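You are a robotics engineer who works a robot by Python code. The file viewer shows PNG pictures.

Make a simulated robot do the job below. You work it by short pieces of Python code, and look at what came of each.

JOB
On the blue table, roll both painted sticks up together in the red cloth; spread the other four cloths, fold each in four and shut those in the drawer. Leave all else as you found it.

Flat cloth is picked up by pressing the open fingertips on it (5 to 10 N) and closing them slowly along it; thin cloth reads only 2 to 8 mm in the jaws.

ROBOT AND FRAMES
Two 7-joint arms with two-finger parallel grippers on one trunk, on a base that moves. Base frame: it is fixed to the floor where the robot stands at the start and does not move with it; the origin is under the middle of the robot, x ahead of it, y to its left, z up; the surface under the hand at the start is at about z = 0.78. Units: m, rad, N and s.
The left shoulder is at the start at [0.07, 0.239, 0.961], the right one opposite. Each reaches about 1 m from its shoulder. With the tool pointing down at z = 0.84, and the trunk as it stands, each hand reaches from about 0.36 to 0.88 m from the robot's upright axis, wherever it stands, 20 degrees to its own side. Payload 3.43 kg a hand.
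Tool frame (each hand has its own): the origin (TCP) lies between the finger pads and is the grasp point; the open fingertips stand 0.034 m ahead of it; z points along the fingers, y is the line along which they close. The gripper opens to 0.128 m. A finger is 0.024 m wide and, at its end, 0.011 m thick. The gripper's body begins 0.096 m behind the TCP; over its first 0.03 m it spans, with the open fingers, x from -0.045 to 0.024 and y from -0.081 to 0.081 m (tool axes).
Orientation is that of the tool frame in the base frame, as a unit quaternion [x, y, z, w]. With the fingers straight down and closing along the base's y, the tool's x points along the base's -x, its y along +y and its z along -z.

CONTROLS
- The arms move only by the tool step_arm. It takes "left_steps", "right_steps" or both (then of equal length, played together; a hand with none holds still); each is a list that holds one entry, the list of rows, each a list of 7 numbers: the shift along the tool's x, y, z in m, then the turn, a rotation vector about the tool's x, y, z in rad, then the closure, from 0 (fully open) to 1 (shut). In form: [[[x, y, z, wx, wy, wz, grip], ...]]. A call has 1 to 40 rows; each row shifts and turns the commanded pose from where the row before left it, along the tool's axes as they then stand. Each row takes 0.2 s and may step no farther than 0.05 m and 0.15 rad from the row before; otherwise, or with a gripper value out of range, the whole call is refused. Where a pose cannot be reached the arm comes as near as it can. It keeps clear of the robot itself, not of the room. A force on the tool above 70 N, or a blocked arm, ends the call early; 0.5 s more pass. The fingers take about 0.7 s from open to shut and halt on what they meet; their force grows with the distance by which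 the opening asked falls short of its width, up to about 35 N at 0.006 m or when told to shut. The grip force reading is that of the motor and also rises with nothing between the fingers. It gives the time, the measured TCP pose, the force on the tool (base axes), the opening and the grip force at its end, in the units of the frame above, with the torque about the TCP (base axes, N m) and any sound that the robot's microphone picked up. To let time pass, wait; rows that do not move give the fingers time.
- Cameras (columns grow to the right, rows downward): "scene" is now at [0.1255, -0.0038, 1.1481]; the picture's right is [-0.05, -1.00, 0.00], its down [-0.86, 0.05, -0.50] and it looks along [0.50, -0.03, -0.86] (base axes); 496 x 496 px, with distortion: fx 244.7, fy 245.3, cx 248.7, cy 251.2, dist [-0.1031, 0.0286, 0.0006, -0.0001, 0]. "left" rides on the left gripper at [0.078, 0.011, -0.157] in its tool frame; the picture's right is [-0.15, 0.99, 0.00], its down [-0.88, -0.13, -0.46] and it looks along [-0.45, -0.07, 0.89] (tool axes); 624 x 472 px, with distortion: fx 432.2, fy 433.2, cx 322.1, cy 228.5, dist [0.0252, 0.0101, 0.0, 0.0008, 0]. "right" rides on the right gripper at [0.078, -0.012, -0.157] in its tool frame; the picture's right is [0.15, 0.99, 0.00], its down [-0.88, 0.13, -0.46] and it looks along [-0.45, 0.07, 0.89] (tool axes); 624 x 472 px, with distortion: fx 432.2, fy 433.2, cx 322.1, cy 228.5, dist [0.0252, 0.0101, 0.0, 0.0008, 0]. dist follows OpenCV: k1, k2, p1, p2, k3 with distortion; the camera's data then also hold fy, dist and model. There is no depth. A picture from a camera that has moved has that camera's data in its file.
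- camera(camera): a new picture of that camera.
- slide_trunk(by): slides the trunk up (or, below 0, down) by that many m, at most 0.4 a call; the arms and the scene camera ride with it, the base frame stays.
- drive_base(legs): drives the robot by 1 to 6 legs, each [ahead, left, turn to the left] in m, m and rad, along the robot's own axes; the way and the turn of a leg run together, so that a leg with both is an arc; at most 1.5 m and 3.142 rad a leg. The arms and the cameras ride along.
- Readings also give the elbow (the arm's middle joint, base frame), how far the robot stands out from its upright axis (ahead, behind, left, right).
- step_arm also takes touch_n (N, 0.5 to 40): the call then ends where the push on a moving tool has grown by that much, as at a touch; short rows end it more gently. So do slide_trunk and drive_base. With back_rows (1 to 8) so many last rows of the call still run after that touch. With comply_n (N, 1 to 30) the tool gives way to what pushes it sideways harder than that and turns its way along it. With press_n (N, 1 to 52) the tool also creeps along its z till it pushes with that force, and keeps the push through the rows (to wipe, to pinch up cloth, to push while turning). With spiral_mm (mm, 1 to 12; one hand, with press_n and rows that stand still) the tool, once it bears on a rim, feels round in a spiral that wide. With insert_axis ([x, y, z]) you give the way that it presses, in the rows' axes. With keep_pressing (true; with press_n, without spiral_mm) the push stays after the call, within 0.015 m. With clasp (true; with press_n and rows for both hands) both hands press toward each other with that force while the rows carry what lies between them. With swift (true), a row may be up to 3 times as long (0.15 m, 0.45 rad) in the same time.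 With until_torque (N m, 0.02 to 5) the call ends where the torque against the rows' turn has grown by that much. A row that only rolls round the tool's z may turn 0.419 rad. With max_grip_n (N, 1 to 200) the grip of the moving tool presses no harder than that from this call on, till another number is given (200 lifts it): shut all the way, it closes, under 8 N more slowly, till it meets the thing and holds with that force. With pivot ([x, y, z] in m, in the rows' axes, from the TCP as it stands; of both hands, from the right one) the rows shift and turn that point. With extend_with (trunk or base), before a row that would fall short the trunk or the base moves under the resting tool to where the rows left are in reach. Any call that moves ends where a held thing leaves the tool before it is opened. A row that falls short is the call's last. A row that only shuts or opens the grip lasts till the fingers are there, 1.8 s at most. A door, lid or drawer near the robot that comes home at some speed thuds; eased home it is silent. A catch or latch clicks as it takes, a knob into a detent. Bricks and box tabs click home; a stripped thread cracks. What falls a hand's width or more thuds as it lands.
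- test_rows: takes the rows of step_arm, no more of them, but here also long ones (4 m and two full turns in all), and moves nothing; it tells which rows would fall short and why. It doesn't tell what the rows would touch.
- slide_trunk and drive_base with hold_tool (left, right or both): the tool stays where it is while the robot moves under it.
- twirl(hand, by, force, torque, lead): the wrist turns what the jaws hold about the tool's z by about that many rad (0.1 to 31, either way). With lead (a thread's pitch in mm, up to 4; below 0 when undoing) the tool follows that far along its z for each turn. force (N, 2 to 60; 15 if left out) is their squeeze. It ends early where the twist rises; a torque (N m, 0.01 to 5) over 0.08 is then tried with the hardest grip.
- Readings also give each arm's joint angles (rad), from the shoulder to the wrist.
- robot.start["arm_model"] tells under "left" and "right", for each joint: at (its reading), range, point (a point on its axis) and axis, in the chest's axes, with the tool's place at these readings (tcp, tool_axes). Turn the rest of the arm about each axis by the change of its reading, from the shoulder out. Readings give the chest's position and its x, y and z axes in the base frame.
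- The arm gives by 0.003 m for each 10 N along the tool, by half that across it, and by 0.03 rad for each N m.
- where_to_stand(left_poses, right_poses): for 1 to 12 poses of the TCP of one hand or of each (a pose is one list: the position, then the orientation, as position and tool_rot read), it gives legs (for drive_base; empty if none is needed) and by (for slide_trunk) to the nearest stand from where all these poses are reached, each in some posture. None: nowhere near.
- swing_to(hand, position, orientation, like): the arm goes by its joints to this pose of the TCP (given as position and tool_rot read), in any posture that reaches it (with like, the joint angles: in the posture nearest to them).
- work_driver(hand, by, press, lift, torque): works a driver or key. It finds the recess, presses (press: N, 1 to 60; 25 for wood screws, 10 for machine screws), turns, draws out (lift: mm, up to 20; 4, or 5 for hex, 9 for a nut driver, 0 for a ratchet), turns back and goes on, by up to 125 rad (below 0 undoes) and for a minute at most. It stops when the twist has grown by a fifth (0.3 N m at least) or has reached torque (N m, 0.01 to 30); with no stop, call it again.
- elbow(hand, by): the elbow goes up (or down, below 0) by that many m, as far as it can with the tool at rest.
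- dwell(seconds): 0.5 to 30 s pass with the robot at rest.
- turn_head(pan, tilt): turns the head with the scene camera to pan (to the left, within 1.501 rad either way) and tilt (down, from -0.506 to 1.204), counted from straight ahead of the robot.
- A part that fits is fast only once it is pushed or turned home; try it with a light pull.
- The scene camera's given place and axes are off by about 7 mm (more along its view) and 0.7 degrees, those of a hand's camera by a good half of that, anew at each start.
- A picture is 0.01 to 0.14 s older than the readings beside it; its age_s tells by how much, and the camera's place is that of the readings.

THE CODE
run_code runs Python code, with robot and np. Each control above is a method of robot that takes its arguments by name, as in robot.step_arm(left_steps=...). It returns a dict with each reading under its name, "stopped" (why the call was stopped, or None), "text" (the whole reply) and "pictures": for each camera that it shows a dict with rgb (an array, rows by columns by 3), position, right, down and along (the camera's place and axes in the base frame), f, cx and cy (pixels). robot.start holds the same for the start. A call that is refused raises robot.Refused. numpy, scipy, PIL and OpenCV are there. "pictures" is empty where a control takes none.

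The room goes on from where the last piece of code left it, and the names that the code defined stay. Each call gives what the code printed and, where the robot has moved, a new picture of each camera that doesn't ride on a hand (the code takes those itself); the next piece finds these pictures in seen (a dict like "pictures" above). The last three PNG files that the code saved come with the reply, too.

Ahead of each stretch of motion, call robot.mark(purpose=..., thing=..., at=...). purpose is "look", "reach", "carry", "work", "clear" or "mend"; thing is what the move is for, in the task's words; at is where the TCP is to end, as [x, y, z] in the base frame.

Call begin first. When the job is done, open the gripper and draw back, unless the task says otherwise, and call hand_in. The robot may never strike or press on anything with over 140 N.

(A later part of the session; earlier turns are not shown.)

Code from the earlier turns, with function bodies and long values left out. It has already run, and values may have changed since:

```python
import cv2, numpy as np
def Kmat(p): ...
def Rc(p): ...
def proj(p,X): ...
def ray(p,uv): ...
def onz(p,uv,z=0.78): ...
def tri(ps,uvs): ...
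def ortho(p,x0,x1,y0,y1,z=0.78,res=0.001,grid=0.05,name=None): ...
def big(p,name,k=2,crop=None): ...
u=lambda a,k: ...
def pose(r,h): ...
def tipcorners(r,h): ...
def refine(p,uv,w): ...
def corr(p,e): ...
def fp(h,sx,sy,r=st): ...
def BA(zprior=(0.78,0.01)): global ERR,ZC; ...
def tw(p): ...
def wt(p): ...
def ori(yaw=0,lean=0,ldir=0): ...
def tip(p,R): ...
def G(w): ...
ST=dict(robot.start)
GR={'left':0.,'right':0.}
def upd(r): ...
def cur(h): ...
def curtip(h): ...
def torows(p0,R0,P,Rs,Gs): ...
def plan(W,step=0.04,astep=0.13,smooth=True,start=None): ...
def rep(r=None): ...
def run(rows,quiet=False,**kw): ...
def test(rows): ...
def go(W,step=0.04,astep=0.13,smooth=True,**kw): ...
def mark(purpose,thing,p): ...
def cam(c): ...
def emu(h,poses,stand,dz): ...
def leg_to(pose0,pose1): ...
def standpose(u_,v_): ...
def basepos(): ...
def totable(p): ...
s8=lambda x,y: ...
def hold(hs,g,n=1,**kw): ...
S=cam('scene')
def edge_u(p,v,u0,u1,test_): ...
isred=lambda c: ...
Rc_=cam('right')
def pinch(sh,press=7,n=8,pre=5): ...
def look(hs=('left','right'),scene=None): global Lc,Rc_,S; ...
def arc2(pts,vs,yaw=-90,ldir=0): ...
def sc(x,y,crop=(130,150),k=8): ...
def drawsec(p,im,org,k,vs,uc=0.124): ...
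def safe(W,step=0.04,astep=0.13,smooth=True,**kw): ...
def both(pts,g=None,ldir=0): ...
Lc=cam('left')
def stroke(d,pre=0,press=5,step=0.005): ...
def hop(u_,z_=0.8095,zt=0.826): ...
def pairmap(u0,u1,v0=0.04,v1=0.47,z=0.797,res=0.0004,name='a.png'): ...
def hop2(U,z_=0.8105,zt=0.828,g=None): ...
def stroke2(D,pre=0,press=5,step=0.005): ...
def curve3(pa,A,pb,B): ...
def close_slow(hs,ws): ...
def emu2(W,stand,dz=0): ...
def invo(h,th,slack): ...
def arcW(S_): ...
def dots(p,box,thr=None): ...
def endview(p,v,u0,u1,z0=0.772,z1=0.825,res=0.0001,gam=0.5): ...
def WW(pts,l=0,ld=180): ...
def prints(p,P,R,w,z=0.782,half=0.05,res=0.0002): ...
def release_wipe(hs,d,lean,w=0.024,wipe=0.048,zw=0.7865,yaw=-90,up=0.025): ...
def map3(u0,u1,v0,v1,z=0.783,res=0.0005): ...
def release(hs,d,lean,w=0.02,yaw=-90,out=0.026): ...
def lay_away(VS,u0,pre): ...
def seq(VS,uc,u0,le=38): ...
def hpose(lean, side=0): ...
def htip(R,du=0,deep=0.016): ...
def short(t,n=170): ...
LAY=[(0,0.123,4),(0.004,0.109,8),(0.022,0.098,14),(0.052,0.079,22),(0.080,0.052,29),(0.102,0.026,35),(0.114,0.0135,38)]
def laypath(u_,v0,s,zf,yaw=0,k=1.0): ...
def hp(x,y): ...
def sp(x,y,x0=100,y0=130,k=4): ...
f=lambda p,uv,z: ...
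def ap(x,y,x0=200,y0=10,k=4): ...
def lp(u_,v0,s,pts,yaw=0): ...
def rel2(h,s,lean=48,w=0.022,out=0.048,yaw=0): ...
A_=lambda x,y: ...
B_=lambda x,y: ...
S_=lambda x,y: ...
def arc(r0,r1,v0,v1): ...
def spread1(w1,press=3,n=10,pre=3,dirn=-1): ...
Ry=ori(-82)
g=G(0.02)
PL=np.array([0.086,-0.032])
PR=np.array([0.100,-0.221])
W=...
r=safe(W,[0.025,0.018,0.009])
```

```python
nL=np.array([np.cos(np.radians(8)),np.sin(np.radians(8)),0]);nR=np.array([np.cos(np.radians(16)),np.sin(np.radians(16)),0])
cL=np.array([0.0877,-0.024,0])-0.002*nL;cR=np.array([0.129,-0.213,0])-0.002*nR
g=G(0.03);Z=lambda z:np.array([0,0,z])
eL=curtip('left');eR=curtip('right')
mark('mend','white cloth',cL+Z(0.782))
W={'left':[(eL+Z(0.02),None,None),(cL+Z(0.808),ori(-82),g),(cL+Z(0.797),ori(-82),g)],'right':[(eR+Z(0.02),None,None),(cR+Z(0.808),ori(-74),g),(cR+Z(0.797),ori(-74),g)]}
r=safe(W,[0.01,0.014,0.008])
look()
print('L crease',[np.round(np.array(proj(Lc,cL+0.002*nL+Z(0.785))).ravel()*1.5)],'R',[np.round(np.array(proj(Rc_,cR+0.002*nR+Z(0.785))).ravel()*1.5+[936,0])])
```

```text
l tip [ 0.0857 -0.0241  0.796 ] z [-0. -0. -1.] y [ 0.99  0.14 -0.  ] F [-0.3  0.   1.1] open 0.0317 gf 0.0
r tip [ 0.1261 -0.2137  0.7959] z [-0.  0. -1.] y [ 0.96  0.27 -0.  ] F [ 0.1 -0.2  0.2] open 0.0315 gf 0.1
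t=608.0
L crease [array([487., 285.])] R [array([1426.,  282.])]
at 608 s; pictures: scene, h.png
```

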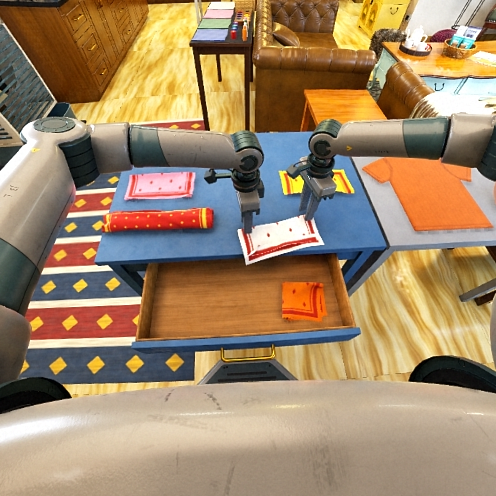

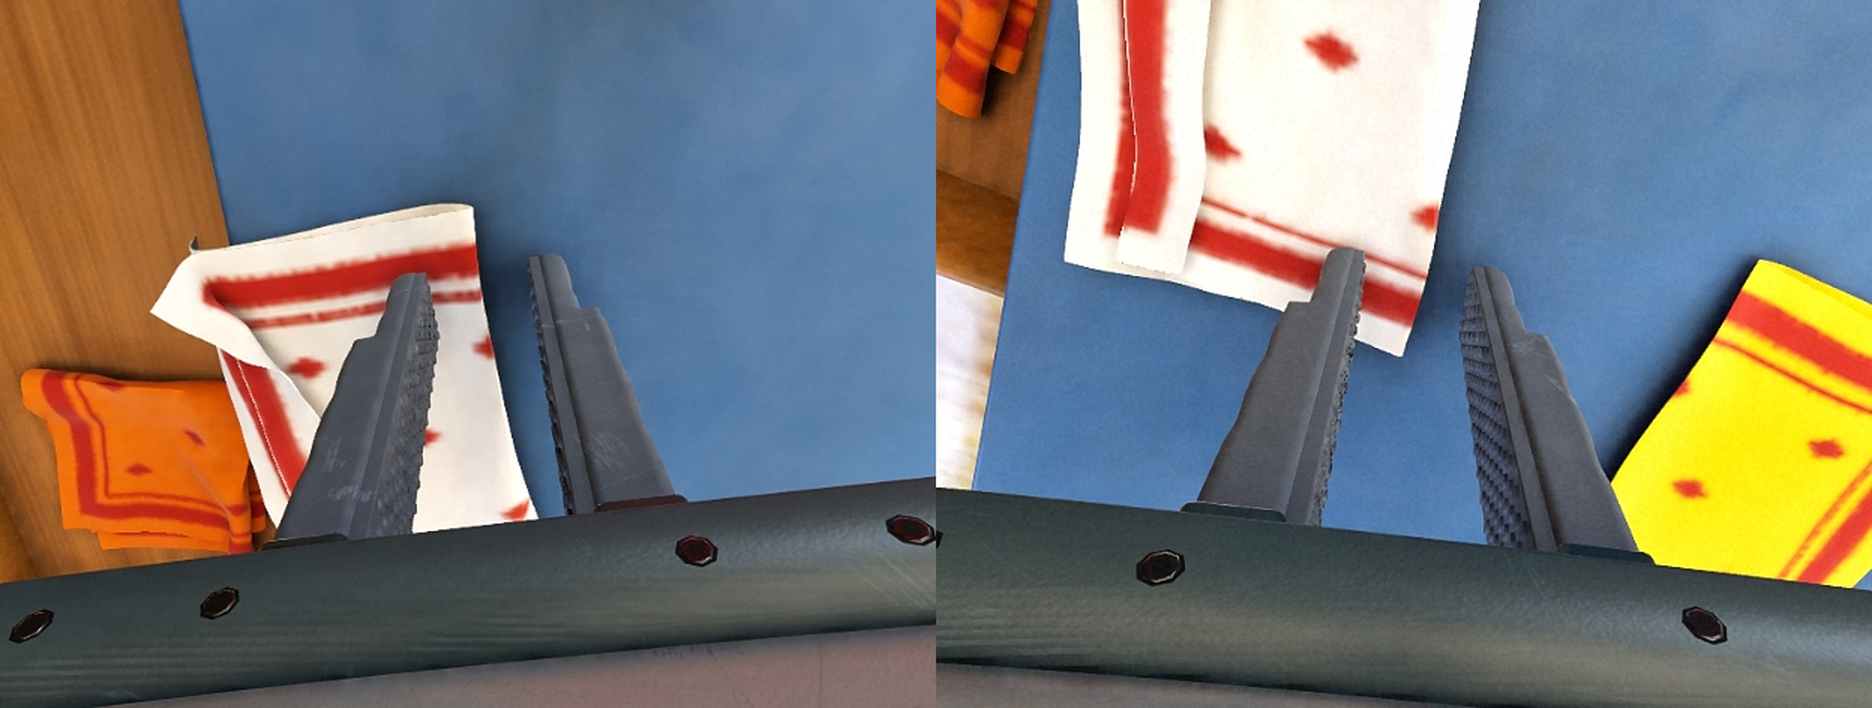

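```python
r=safe({'left':[(cL-0.001*nL+Z(0.784),None,None)],'right':[(cR+Z(0.784),None,None)]},0.007)
if r: pinch({'left':-0.006*nL,'right':-0.006*nR},pre=3,n=8,press=7)
look(scene=(230,180,350,270,9))
```

```text
l tip [ 0.0847 -0.0248  0.7837] z [-0. -0. -1.] y [ 0.99  0.14 -0.  ] F [-0.1  0.1  0.9] open 0.0317 gf 0.0
r tip [ 0.1271 -0.2136  0.7839] z [-0.  0. -1.] y [ 0.96  0.27 -0.  ] F [ 0.3 -0.   0.9] open 0.0315 gf 0.1
t=609.4
  t=617.6 left joints allow a turn about the tool's z of: [2.967, -3.316] | right joints allow a turn about the tool's z of: [3.84, -2.094]
l tip [ 0.0798 -0.0252  0.7818] z [ 0.  0. -1.] y [0.99 0.14 0.  ] F [1.5 0.9 7.4] open 0.0021 gf 18.1
r tip [ 0.1228 -0.2147  0.7818] z [ 0.  0. -1.] y [0.96 0.27 0.  ] F [1.9 0.3 6. ] open 0.0021 gf 18.9
at 618 s; pictures: scene, h.png, s.png
```

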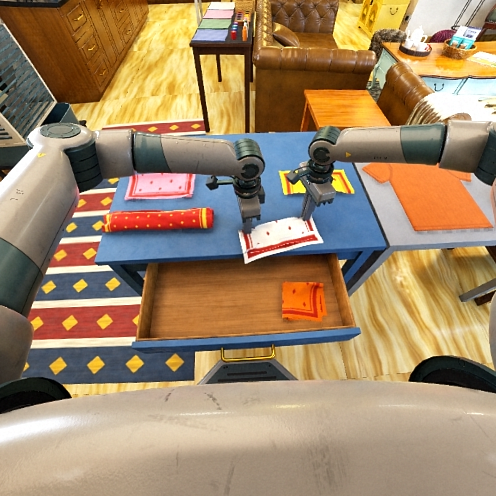

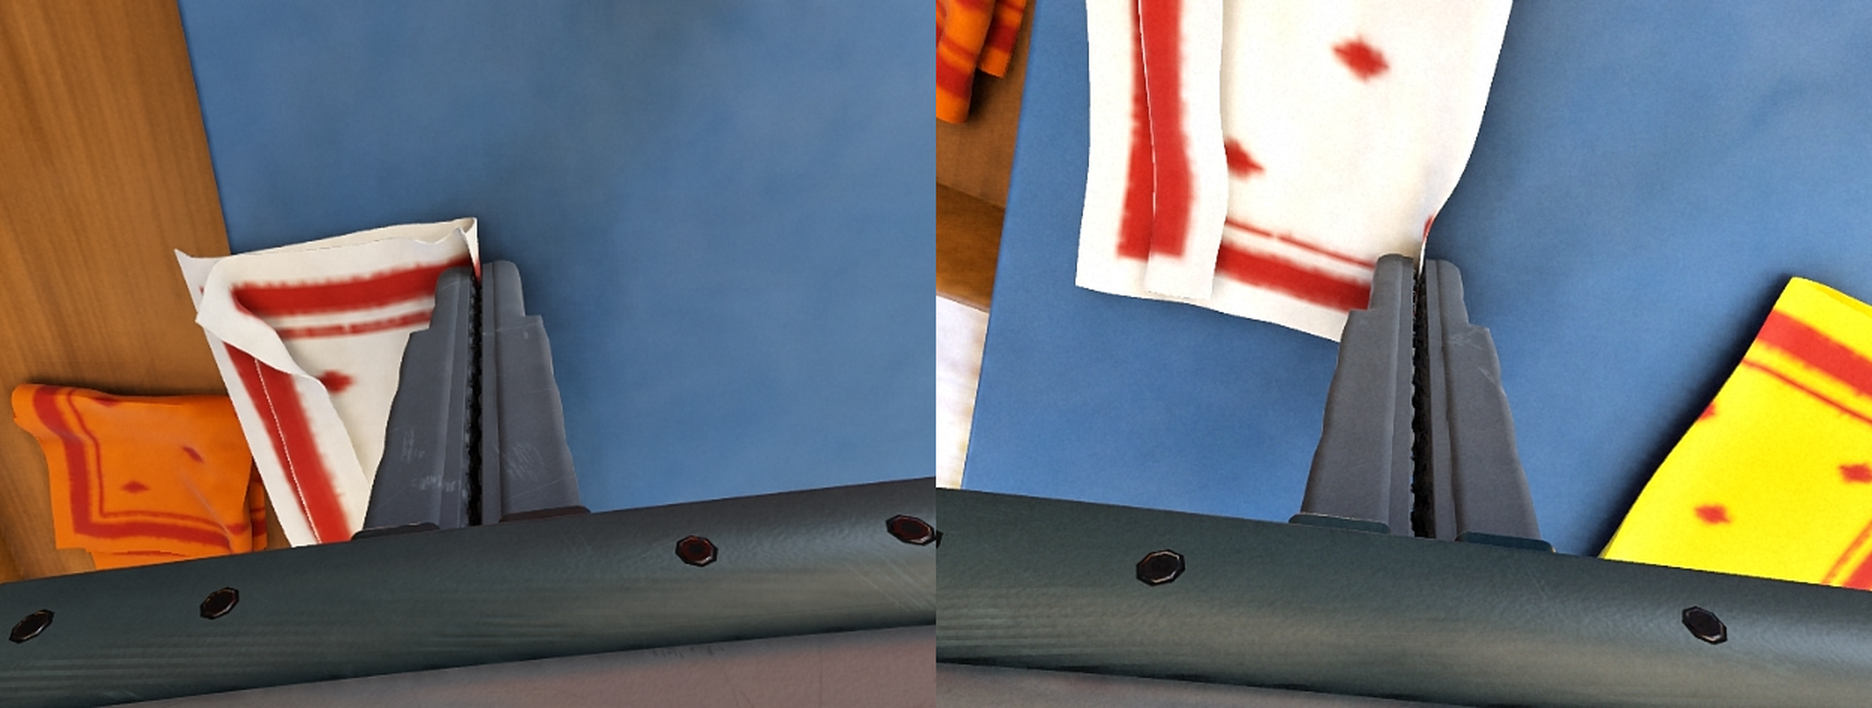

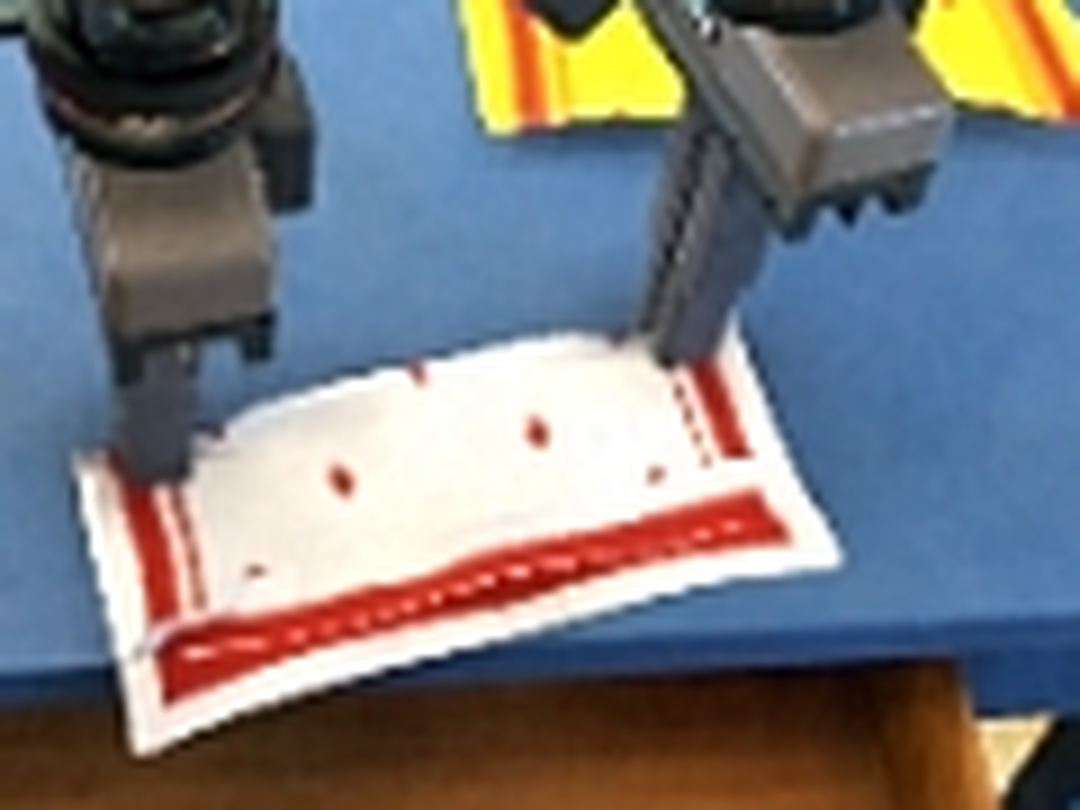

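```python
mark('mend','white cloth',[0.19,-0.03,0.915])
W={'left':[([0.09,-0.026,0.81],ori(-83),None),([0.135,-0.028,0.865],ori(-87),None),([0.175,-0.03,0.905],ori(-90),None),([0.19,-0.03,0.918],ori(-90),None)],
   'right':[([0.127,-0.216,0.81],ori(-77),None),([0.152,-0.221,0.865],ori(-84),None),([0.178,-0.224,0.905],ori(-89),None),([0.19,-0.224,0.918],ori(-90),None)]}
r=safe(W,[0.012,0.018,0.016,0.009])
look(scene=(230,150,350,240,9))
```

```text
l tip [ 0.1892 -0.029   0.914 ] z [ 0.01 -0.   -1.  ] y [1.   0.   0.01] F [-0.8 -0.1  0.5] open 0.0021 gf 18.0
r tip [ 0.1895 -0.2248  0.9147] z [-0.01  0.   -1.  ] y [ 1.    0.   -0.01] F [ 0.3  0.4 -0.4] open 0.0021 gf 19.0
t=621.1
at 622 s; pictures: scene, h.png, s.png
```

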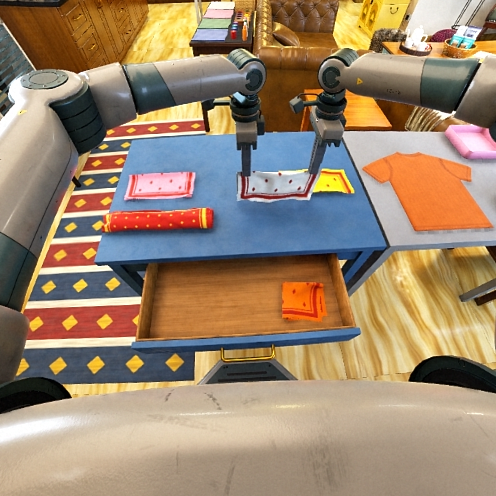

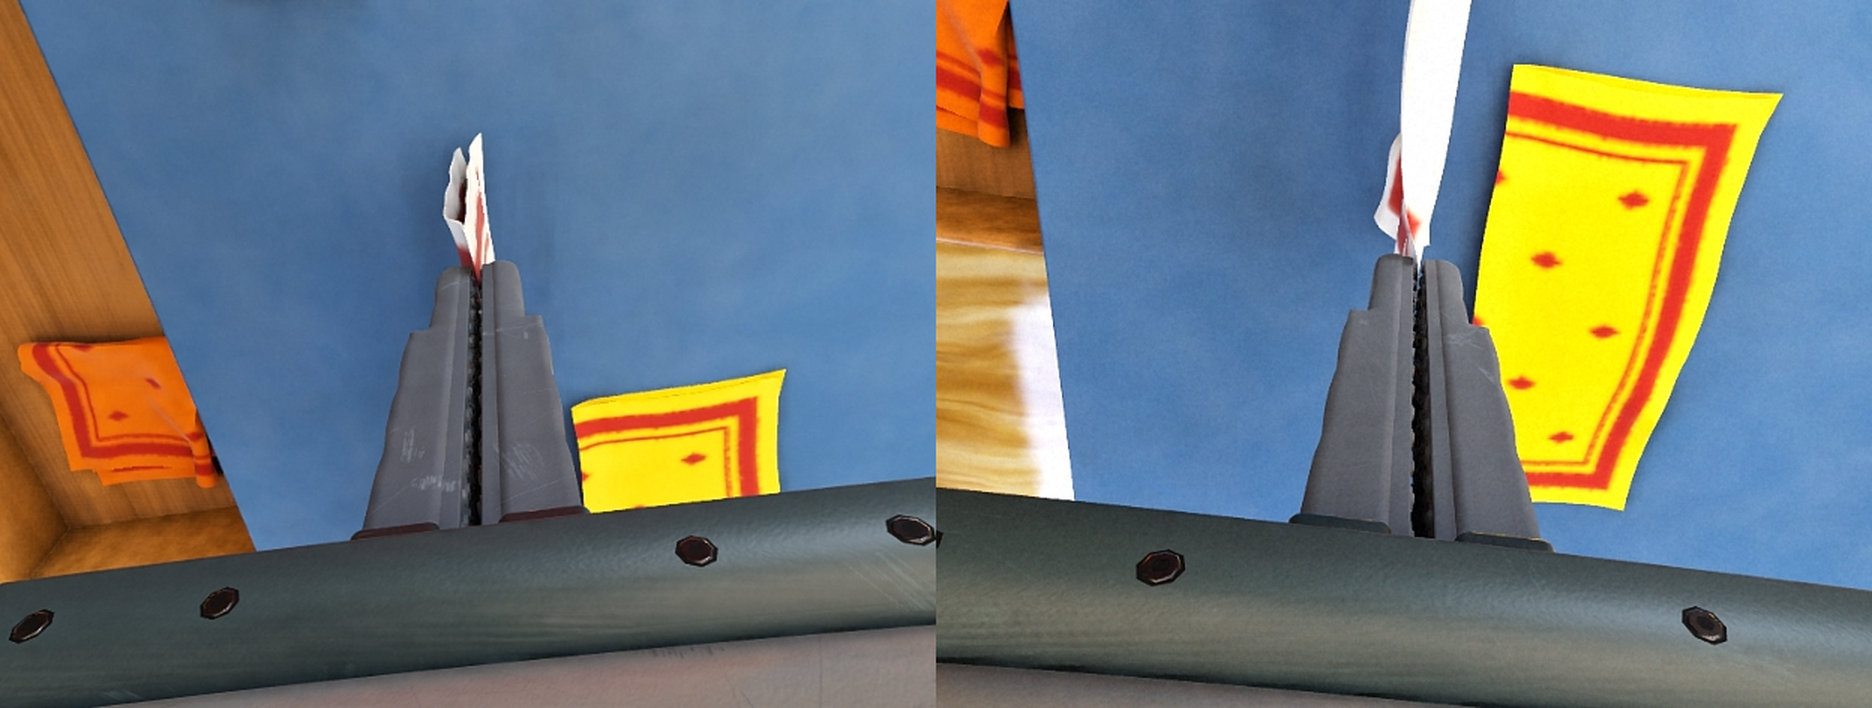

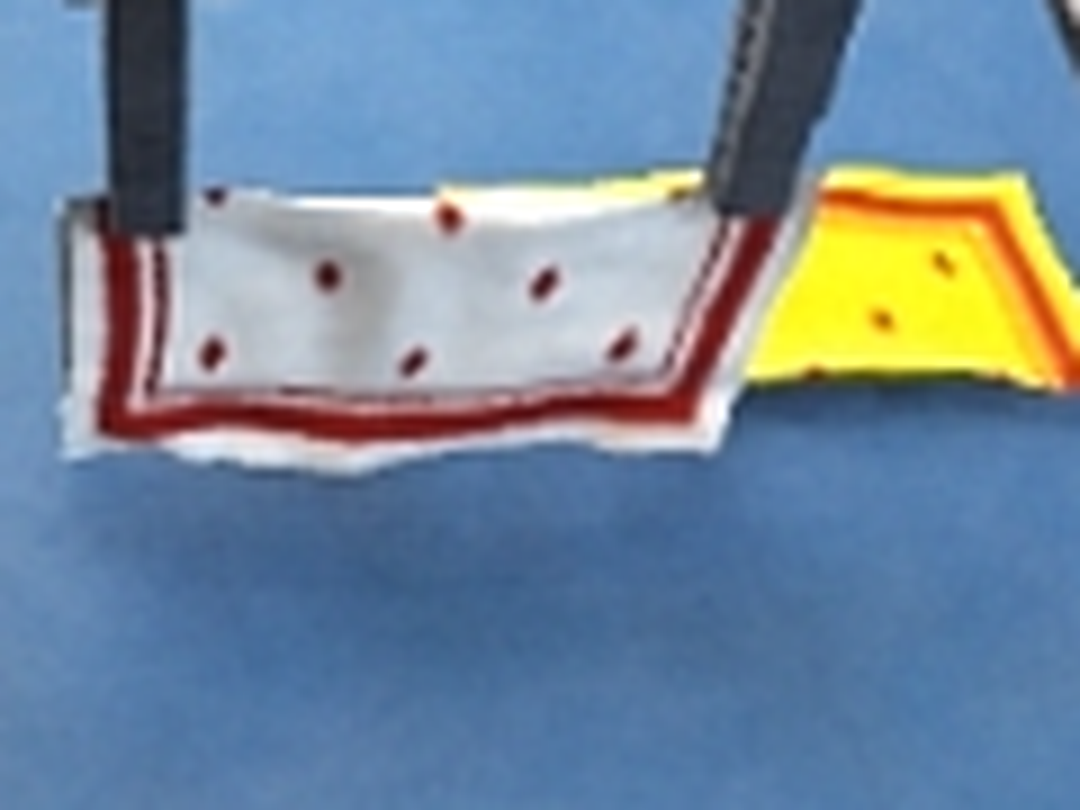

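```python
u0=0.048;VS={'left':-0.035,'right':-0.2305}
for k in (0.75,0.66,0.58,0.5):
    pts=[(0.15,0.92,0),(0.075,0.917,0)]+[(u0+d,0.78+z,l*k) for d,z,l in LAY]
    W={h:[([u_,VS[h],z_],ori(-90,l_,0),None) for u_,z_,l_ in pts] for h in VS}
    st=[0.016,0.02,0.011,0.008,0.012,0.016,0.018,0.017,0.011]
    t=short(test(plan(W,st)));print(k,t)
    if t=='OK': break
mark('mend','white cloth',W['left'][-1][0]);LEANW=38*k
r=safe(W,st)
look(scene=(230,180,350,270,9))
```

```text
0.75 left hand would fall short: row 21, 22, 23 (row 21: the arm is stretched; short by 0.003 m and 0.0 rad; the last pose is in reach with the trunk moved by -0.15 m; with ex
0.66 left hand would fall short: row 23 (row 23: the arm is stretched; short by 0.004 m and 0.0 rad; the last pose is in reach with the trunk moved by -0.05 m; with extend_wit
0.58 OK
l tip [ 0.162  -0.0355  0.7941] z [-0.38  0.   -0.93] y [ 0.93 -0.   -0.38] F [ 0.2 -0.2  0.5] open 0.0021 gf 18.3
r tip [ 0.1629 -0.2302  0.7933] z [-0.37 -0.   -0.93] y [ 0.93 -0.   -0.37] F [0.3 1.2 1.4] open 0.0021 gf 18.6
t=628.1
at 628 s; pictures: scene, h.png, s.png
```

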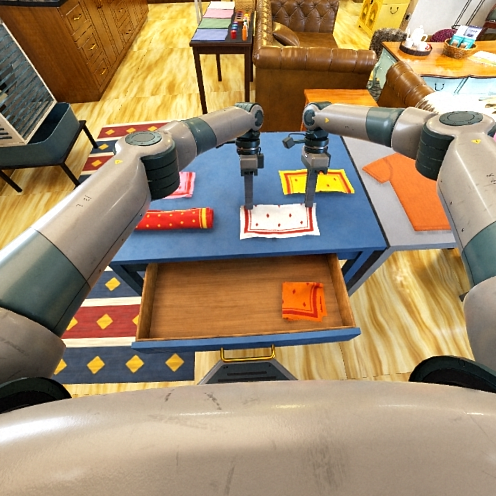

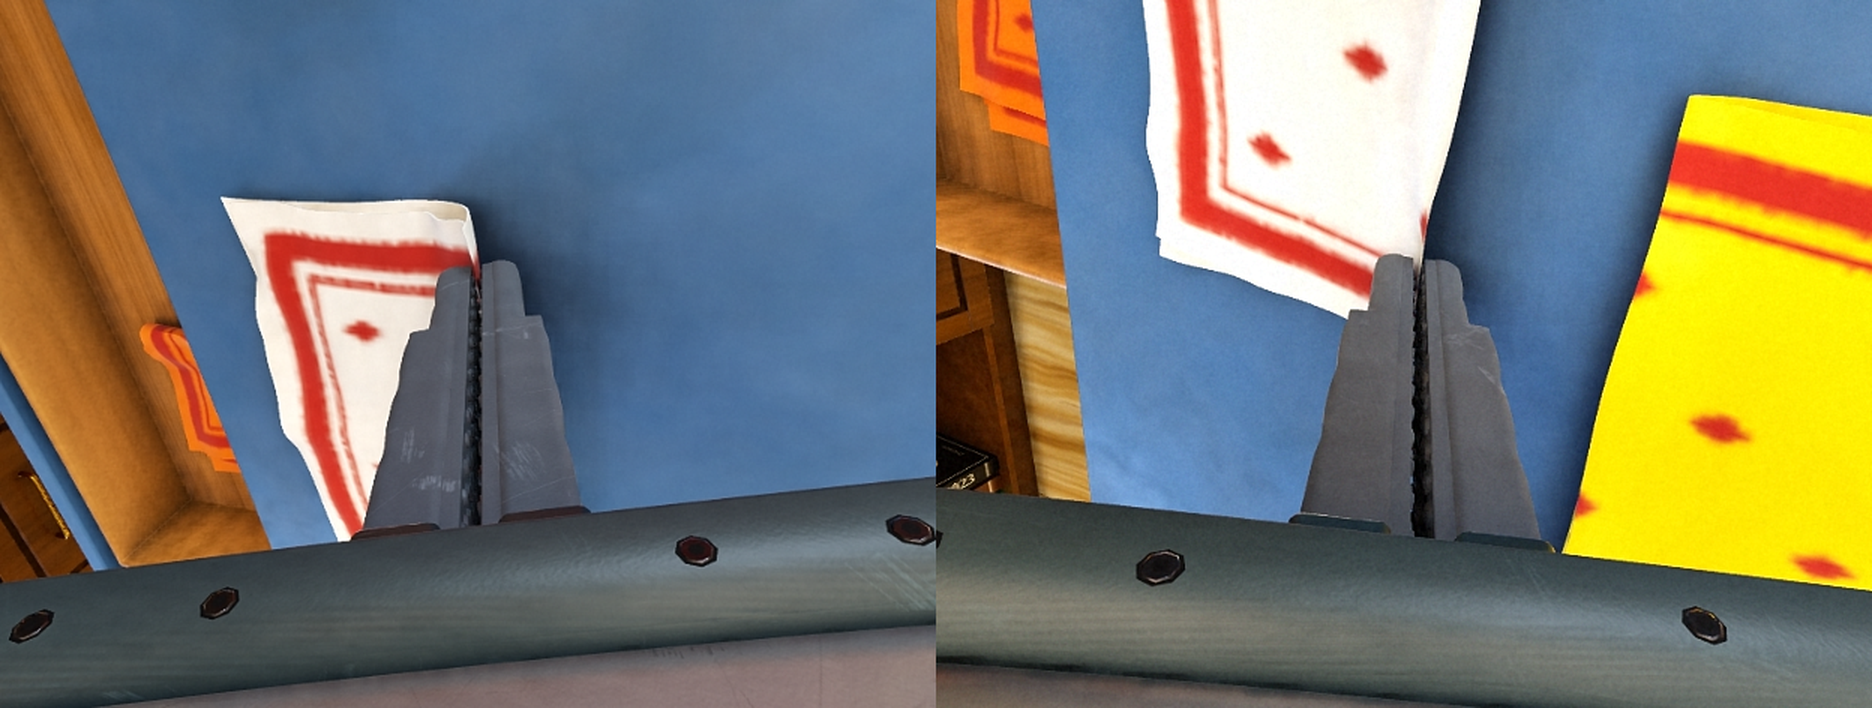

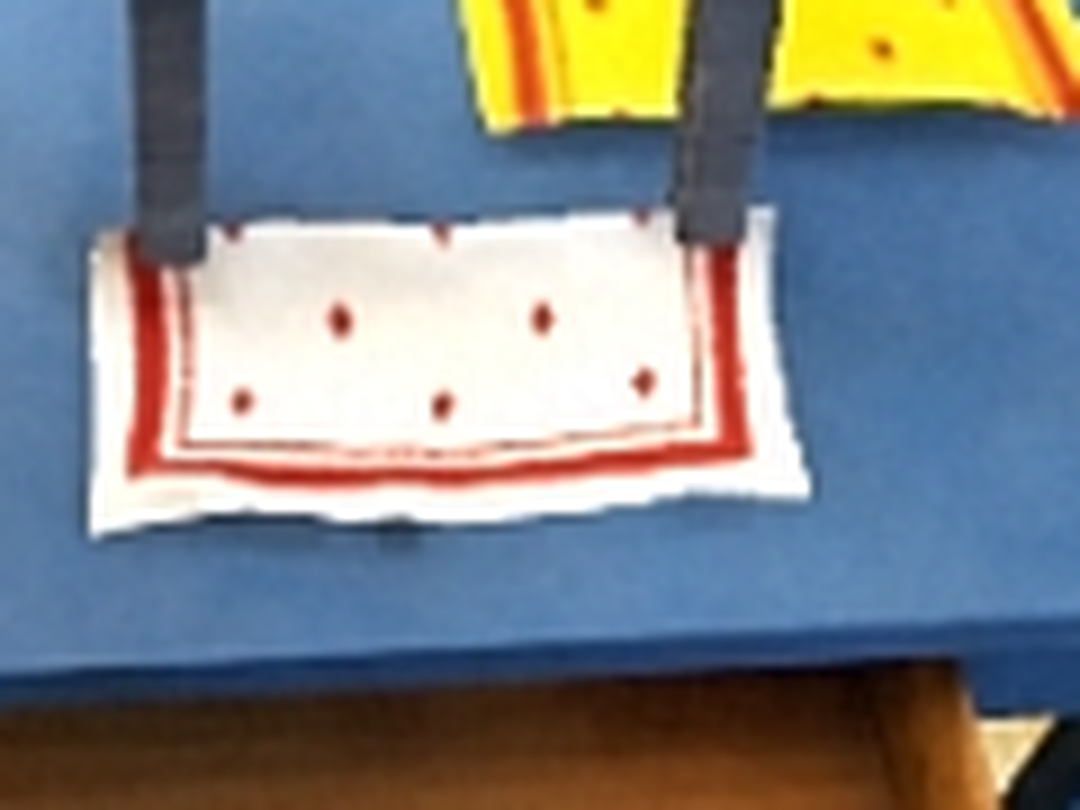

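```python
W,st=release(['left','right'],(1,0),LEANW,w=0.026,out=0.022)
W['left']+=[([0.14,-0.10,0.85],ori(-35),G(0.06)),([0.113,-0.132,0.835],ori(0),G(0.085))]
W['right']+=[([0.255,-0.27,0.855],ori(-35),G(0.06)),([0.288,-0.284,0.85],ori(0),G(0.085))]
mark('reach','white cloth',[0.113,-0.132,0.835])
r=safe(W,st+[0.03,0.02],0.15)
look(scene=(230,150,370,260,8))
ortho(Lc,0.02,0.20,-0.28,0.01,0.783,0.00025,0.02,'b.png')
```

```text
l tip [ 0.1122 -0.1311  0.836 ] z [-0.01  0.   -1.  ] y [0. 1. 0.] F [ 0.2 -0.2  1. ] open 0.0833 gf 0.1
r tip [ 0.2883 -0.2854  0.849 ] z [-0.  0. -1.] y [0. 1. 0.] F [-0.4 -0.2  0.2] open 0.0839 gf 0.1
t=633.3
at 633 s; pictures: scene, h.png, s.png, b.png
```

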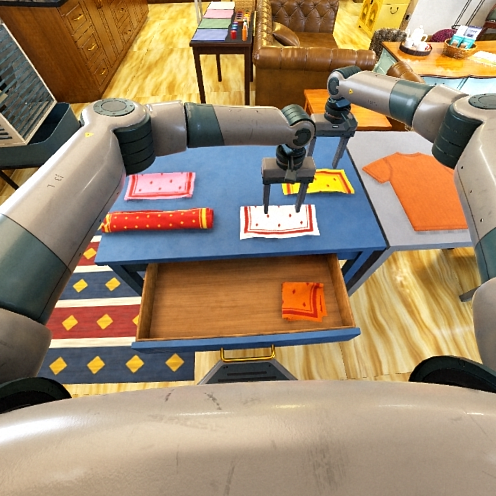

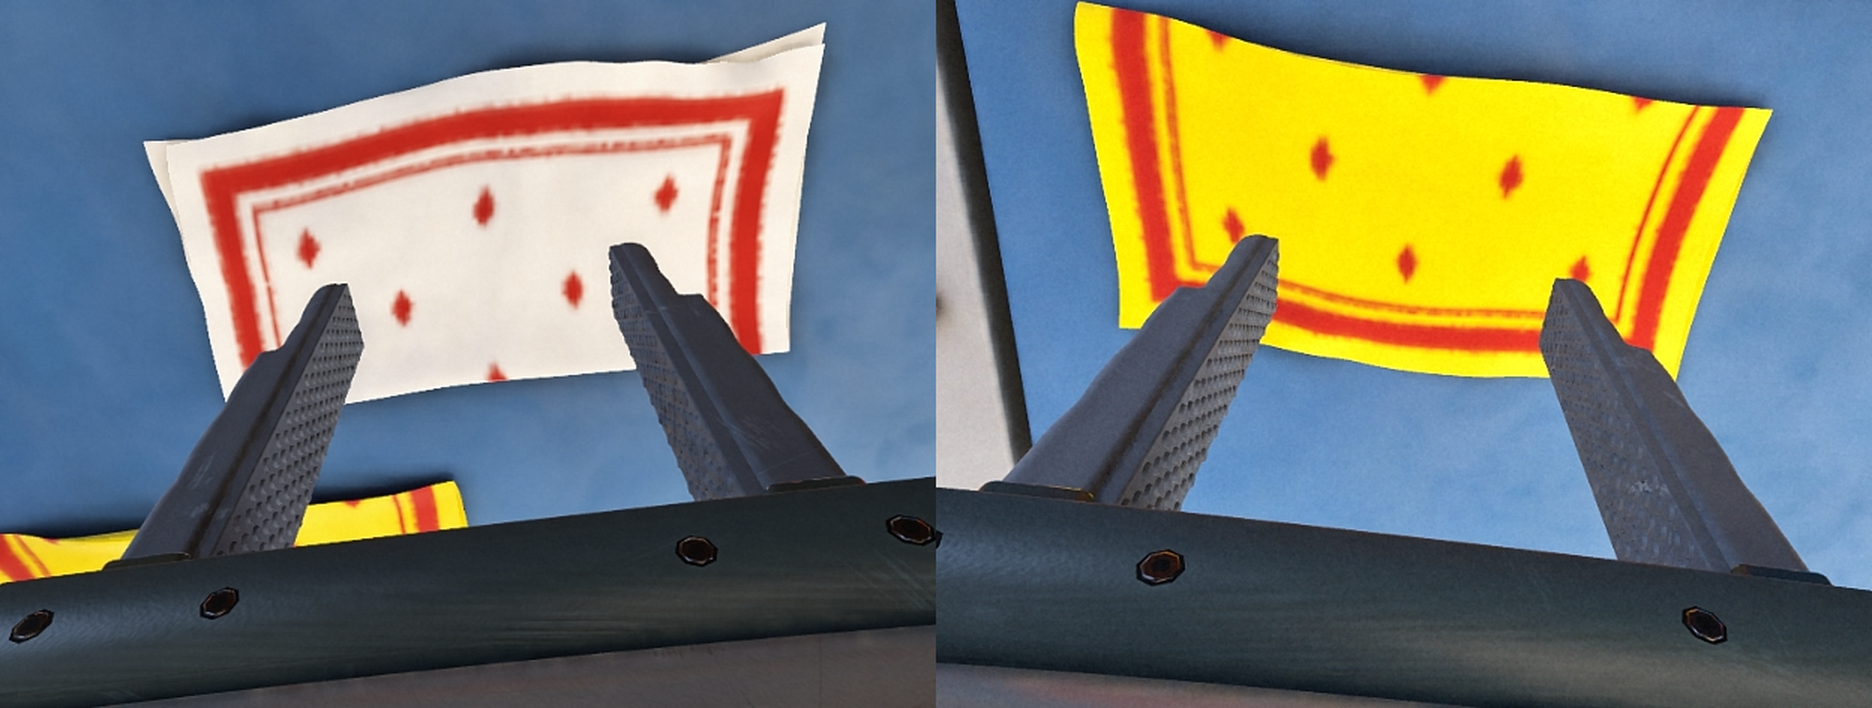

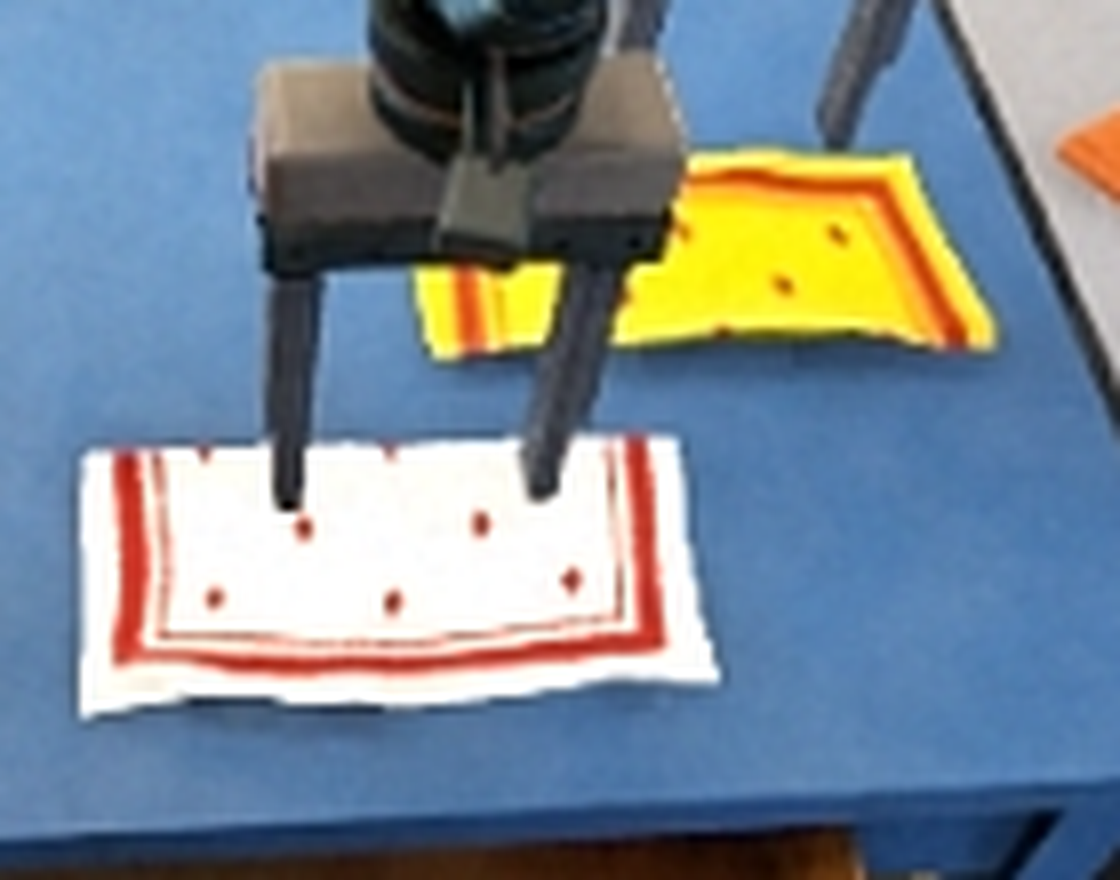

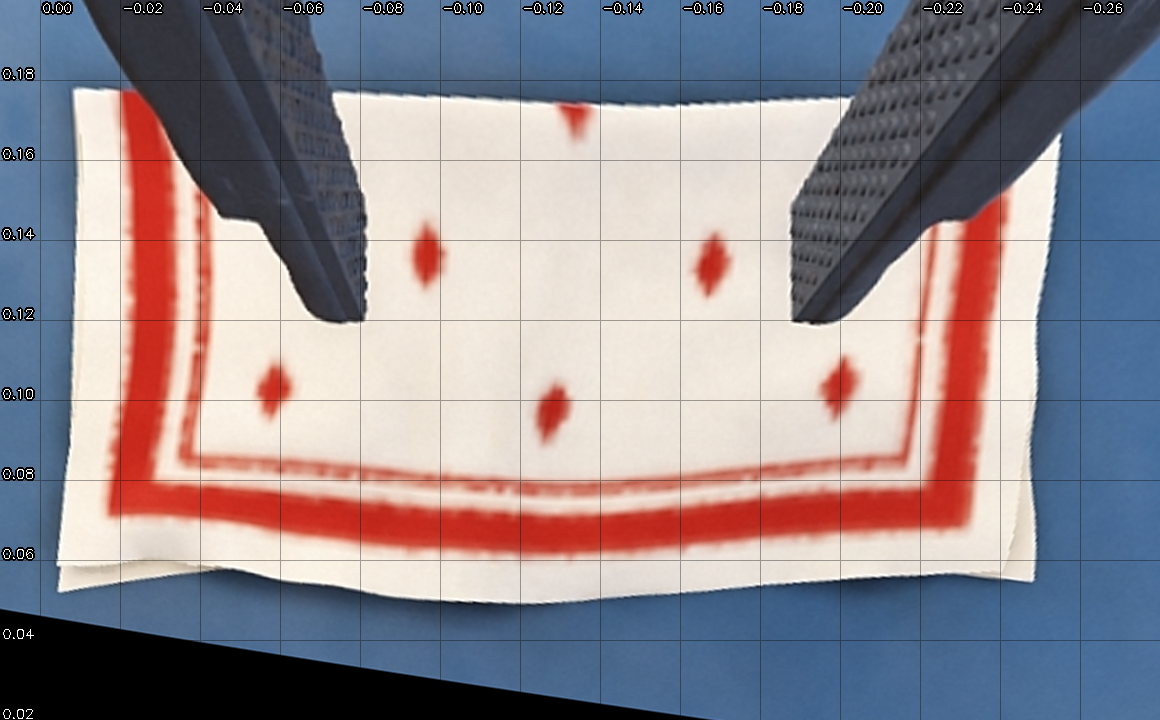

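```python
mark('work','white cloth',[0.115,-0.1295,0.782])
r=safe({'left':[([0.115,-0.1295,0.80],ori(-3),None),([0.115,-0.1295,0.7845],ori(-3),None)]},[0.02,0.009])
if r: pinch({'left':[0,0,0]},pre=4,n=15,press=10)
look(scene=(230,180,340,260,9))
big(Lc,'a.png',4,(200,10,460,340))
```

```text
l tip [ 0.1154 -0.1303  0.7837] z [ 0.01 -0.01 -1.  ] y [ 0.05  1.   -0.01] F [-0.  -0.1  1. ] open 0.0833 gf 0.0
r tip [ 0.2883 -0.2854  0.8492] z [-0.  0. -1.] y [0. 1. 0.] F [-0.4 -0.1  0.3] open 0.0839 gf 0.1
t=635.0
  t=647.0 left joints allow a turn about the tool's z of: [4.189, -1.745]
l tip [ 0.1158 -0.1302  0.7817] z [ 0.01  0.   -1.  ] y [0.05 1.   0.  ] F [-1.   1.4 10.5] open 0.0053 gf 6.8
r tip [ 0.2879 -0.2849  0.8495] z [-0.  0. -1.] y [0. 1. 0.] F [-0.4  0.   0.3] open 0.0839 gf 0.0
at 647 s; pictures: scene, h.png, s.png, a.png
```

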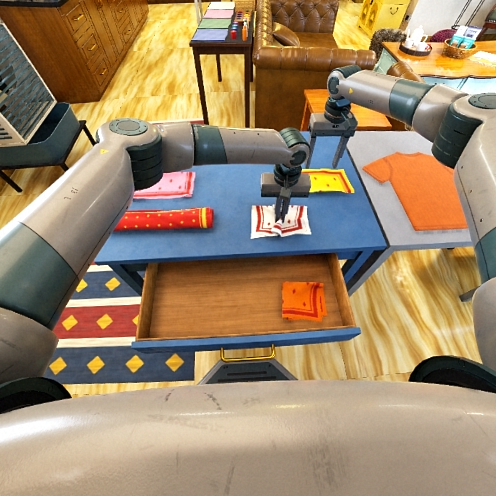

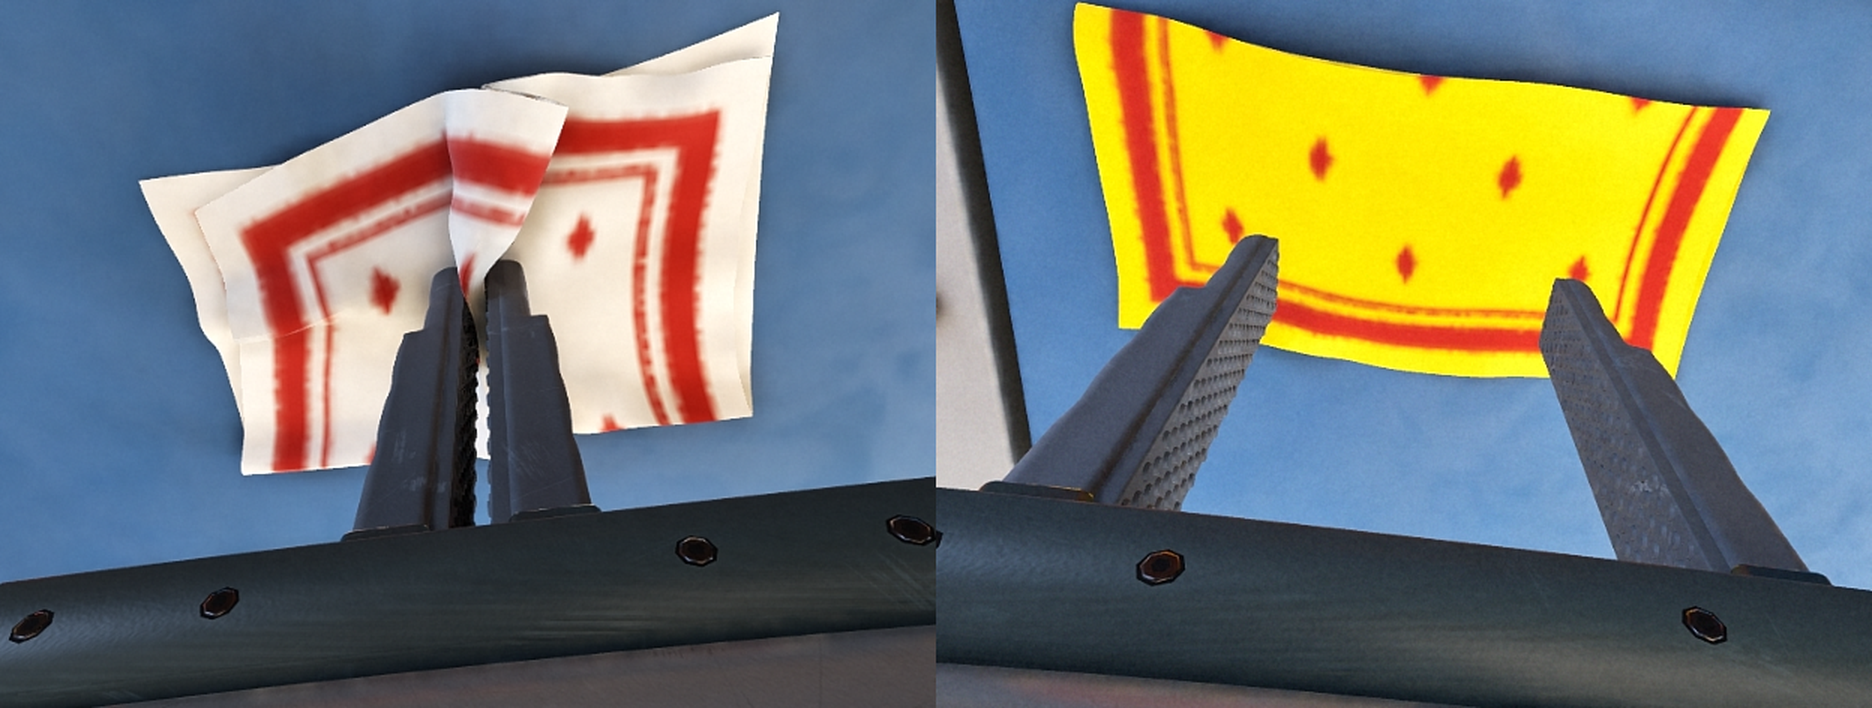

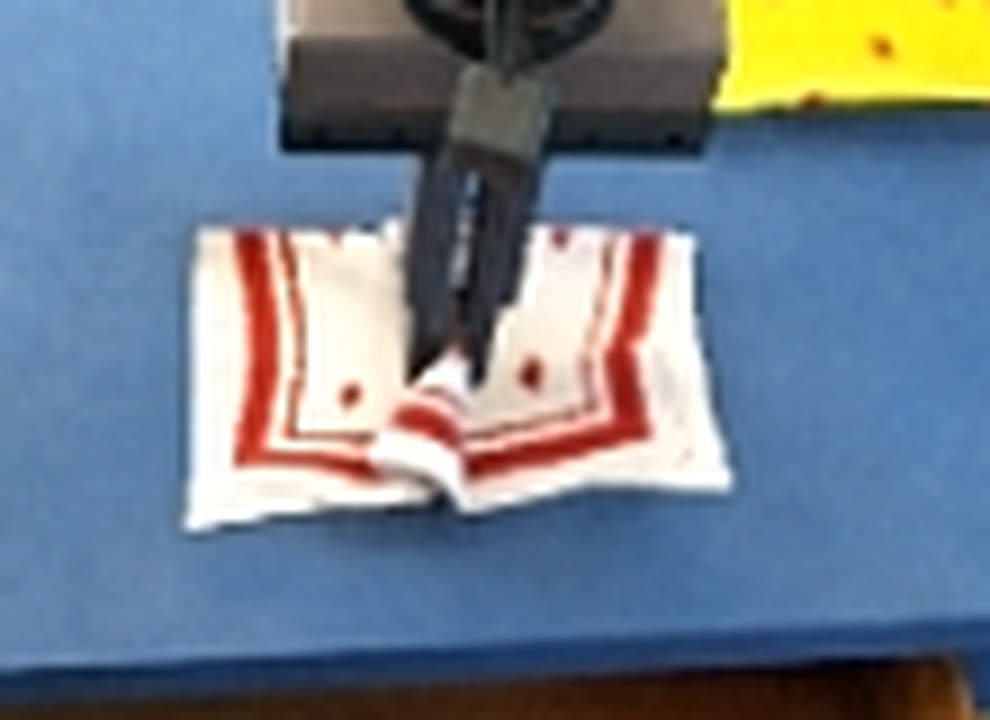

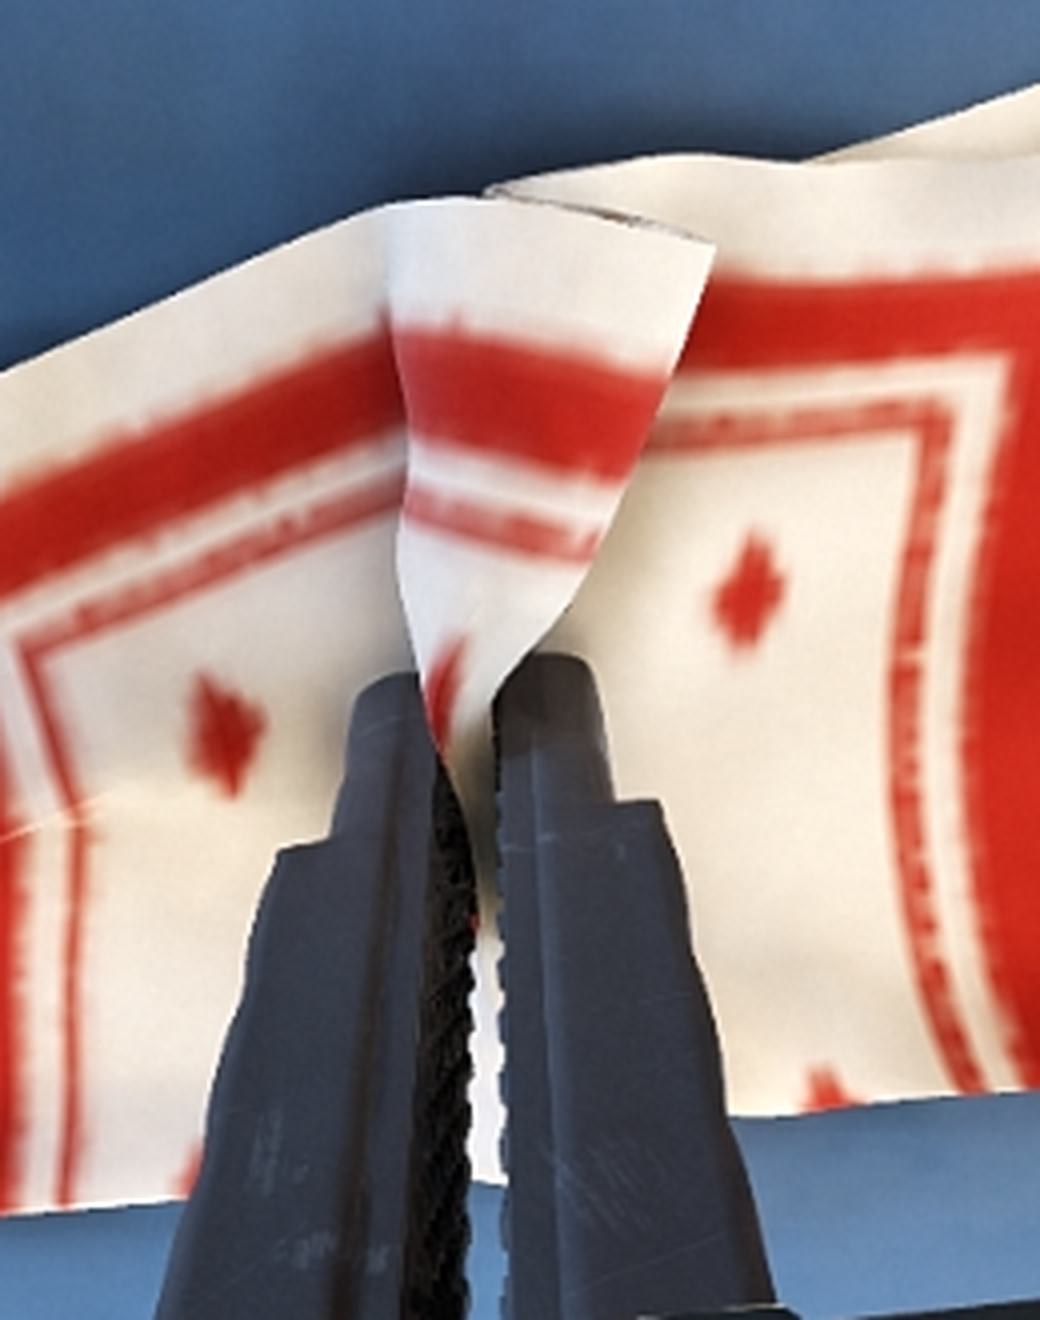

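```python
r=hold(['left'],1.0,2,max_grip_n=200);rep(r)
print(r['text'][:1500])
```

```text
t=647.5 left joints allow a turn about the tool's z of: [4.189, -1.745]
l tip [ 0.1159 -0.1302  0.7817] z [ 0.01  0.   -1.  ] y [0.05 1.   0.  ] F [-1.5  1.4 11.2] open 0.0053 gf 6.1
r tip [ 0.288  -0.2848  0.8494] z [-0.  0. -1.] y [0. 1. 0.] F [-0.7  0.1  0.4] open 0.0839 gf 0.1
clock: 647.5
left_position: [0.3751, -0.1469, 0.8157]
left_tool_rot: [-0.031, 1.0, 0.001, 0.003]
left_contact_force: [-1.7, 1.2, 11.2]
left_mean force: [-1.48, 1.15, 10.87]
left_moment: [0.03, -0.07, 0.02]
left_opening: 0.0053
left_finger_force: 6.1
left_joint angles: [1.421, -0.07, -1.794, 1.213, 1.494, -1.318, 1.251]
left_elbow: [0.218, 0.143, 1.14]
right_position: [0.5643, -0.2804, 0.8834]
right_tool_rot: [-0.057, 0.998, 0.002, -0.001]
right_contact_force: [-0.7, 0.0, 0.4]
right_mean force: [-0.56, -0.02, 0.3]
right_moment: [-0.02, -0.13, -0.01]
right_opening: 0.0839
right_finger_force: 0.1
right_joint angles: [1.518, 0.457, -1.751, 0.918, -1.484, 1.377, -2.681]
right_elbow: [0.264, -0.433, 1.1839]
left joints allow a turn about the tool's z of: [4.189, -1.745]
trunk travel left (down, up): [-0.692, 0.248]
robot x, y, heading: [-0.2448, -0.0916, 0.121]
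stands out: [0.84, 0.3, 0.3, 0.48]
chest position: [-0.2418, -0.0915, 1.2106]
chest axes: [[0.9931, 0.117, -0.0041], [-0.117, 0.9931, 0.001], [0.0042, -0.0005, 1.0]]
head pan, tilt: [-0.052, 1.038]
at 648 s; pictures: scene
```

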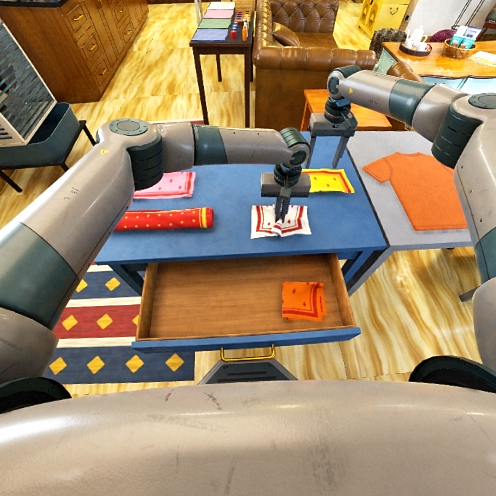

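```python
r=hold(['left'],1.0,4,max_grip_n=34);rep(r)
```

```text
t=648.4 left joints allow a turn about the tool's z of: [4.189, -1.745]
l tip [ 0.1159 -0.1302  0.7817] z [ 0.01  0.   -1.  ] y [0.05 1.   0.  ] F [-1.4  1.4 11.1] open 0.0053 gf 6.6
r tip [ 0.2879 -0.2847  0.8494] z [-0.  0. -1.] y [0. 1. 0.] F [-0.7  0.2  0.5] open 0.0839 gf 0.0
at 648 s; pictures: scene
```

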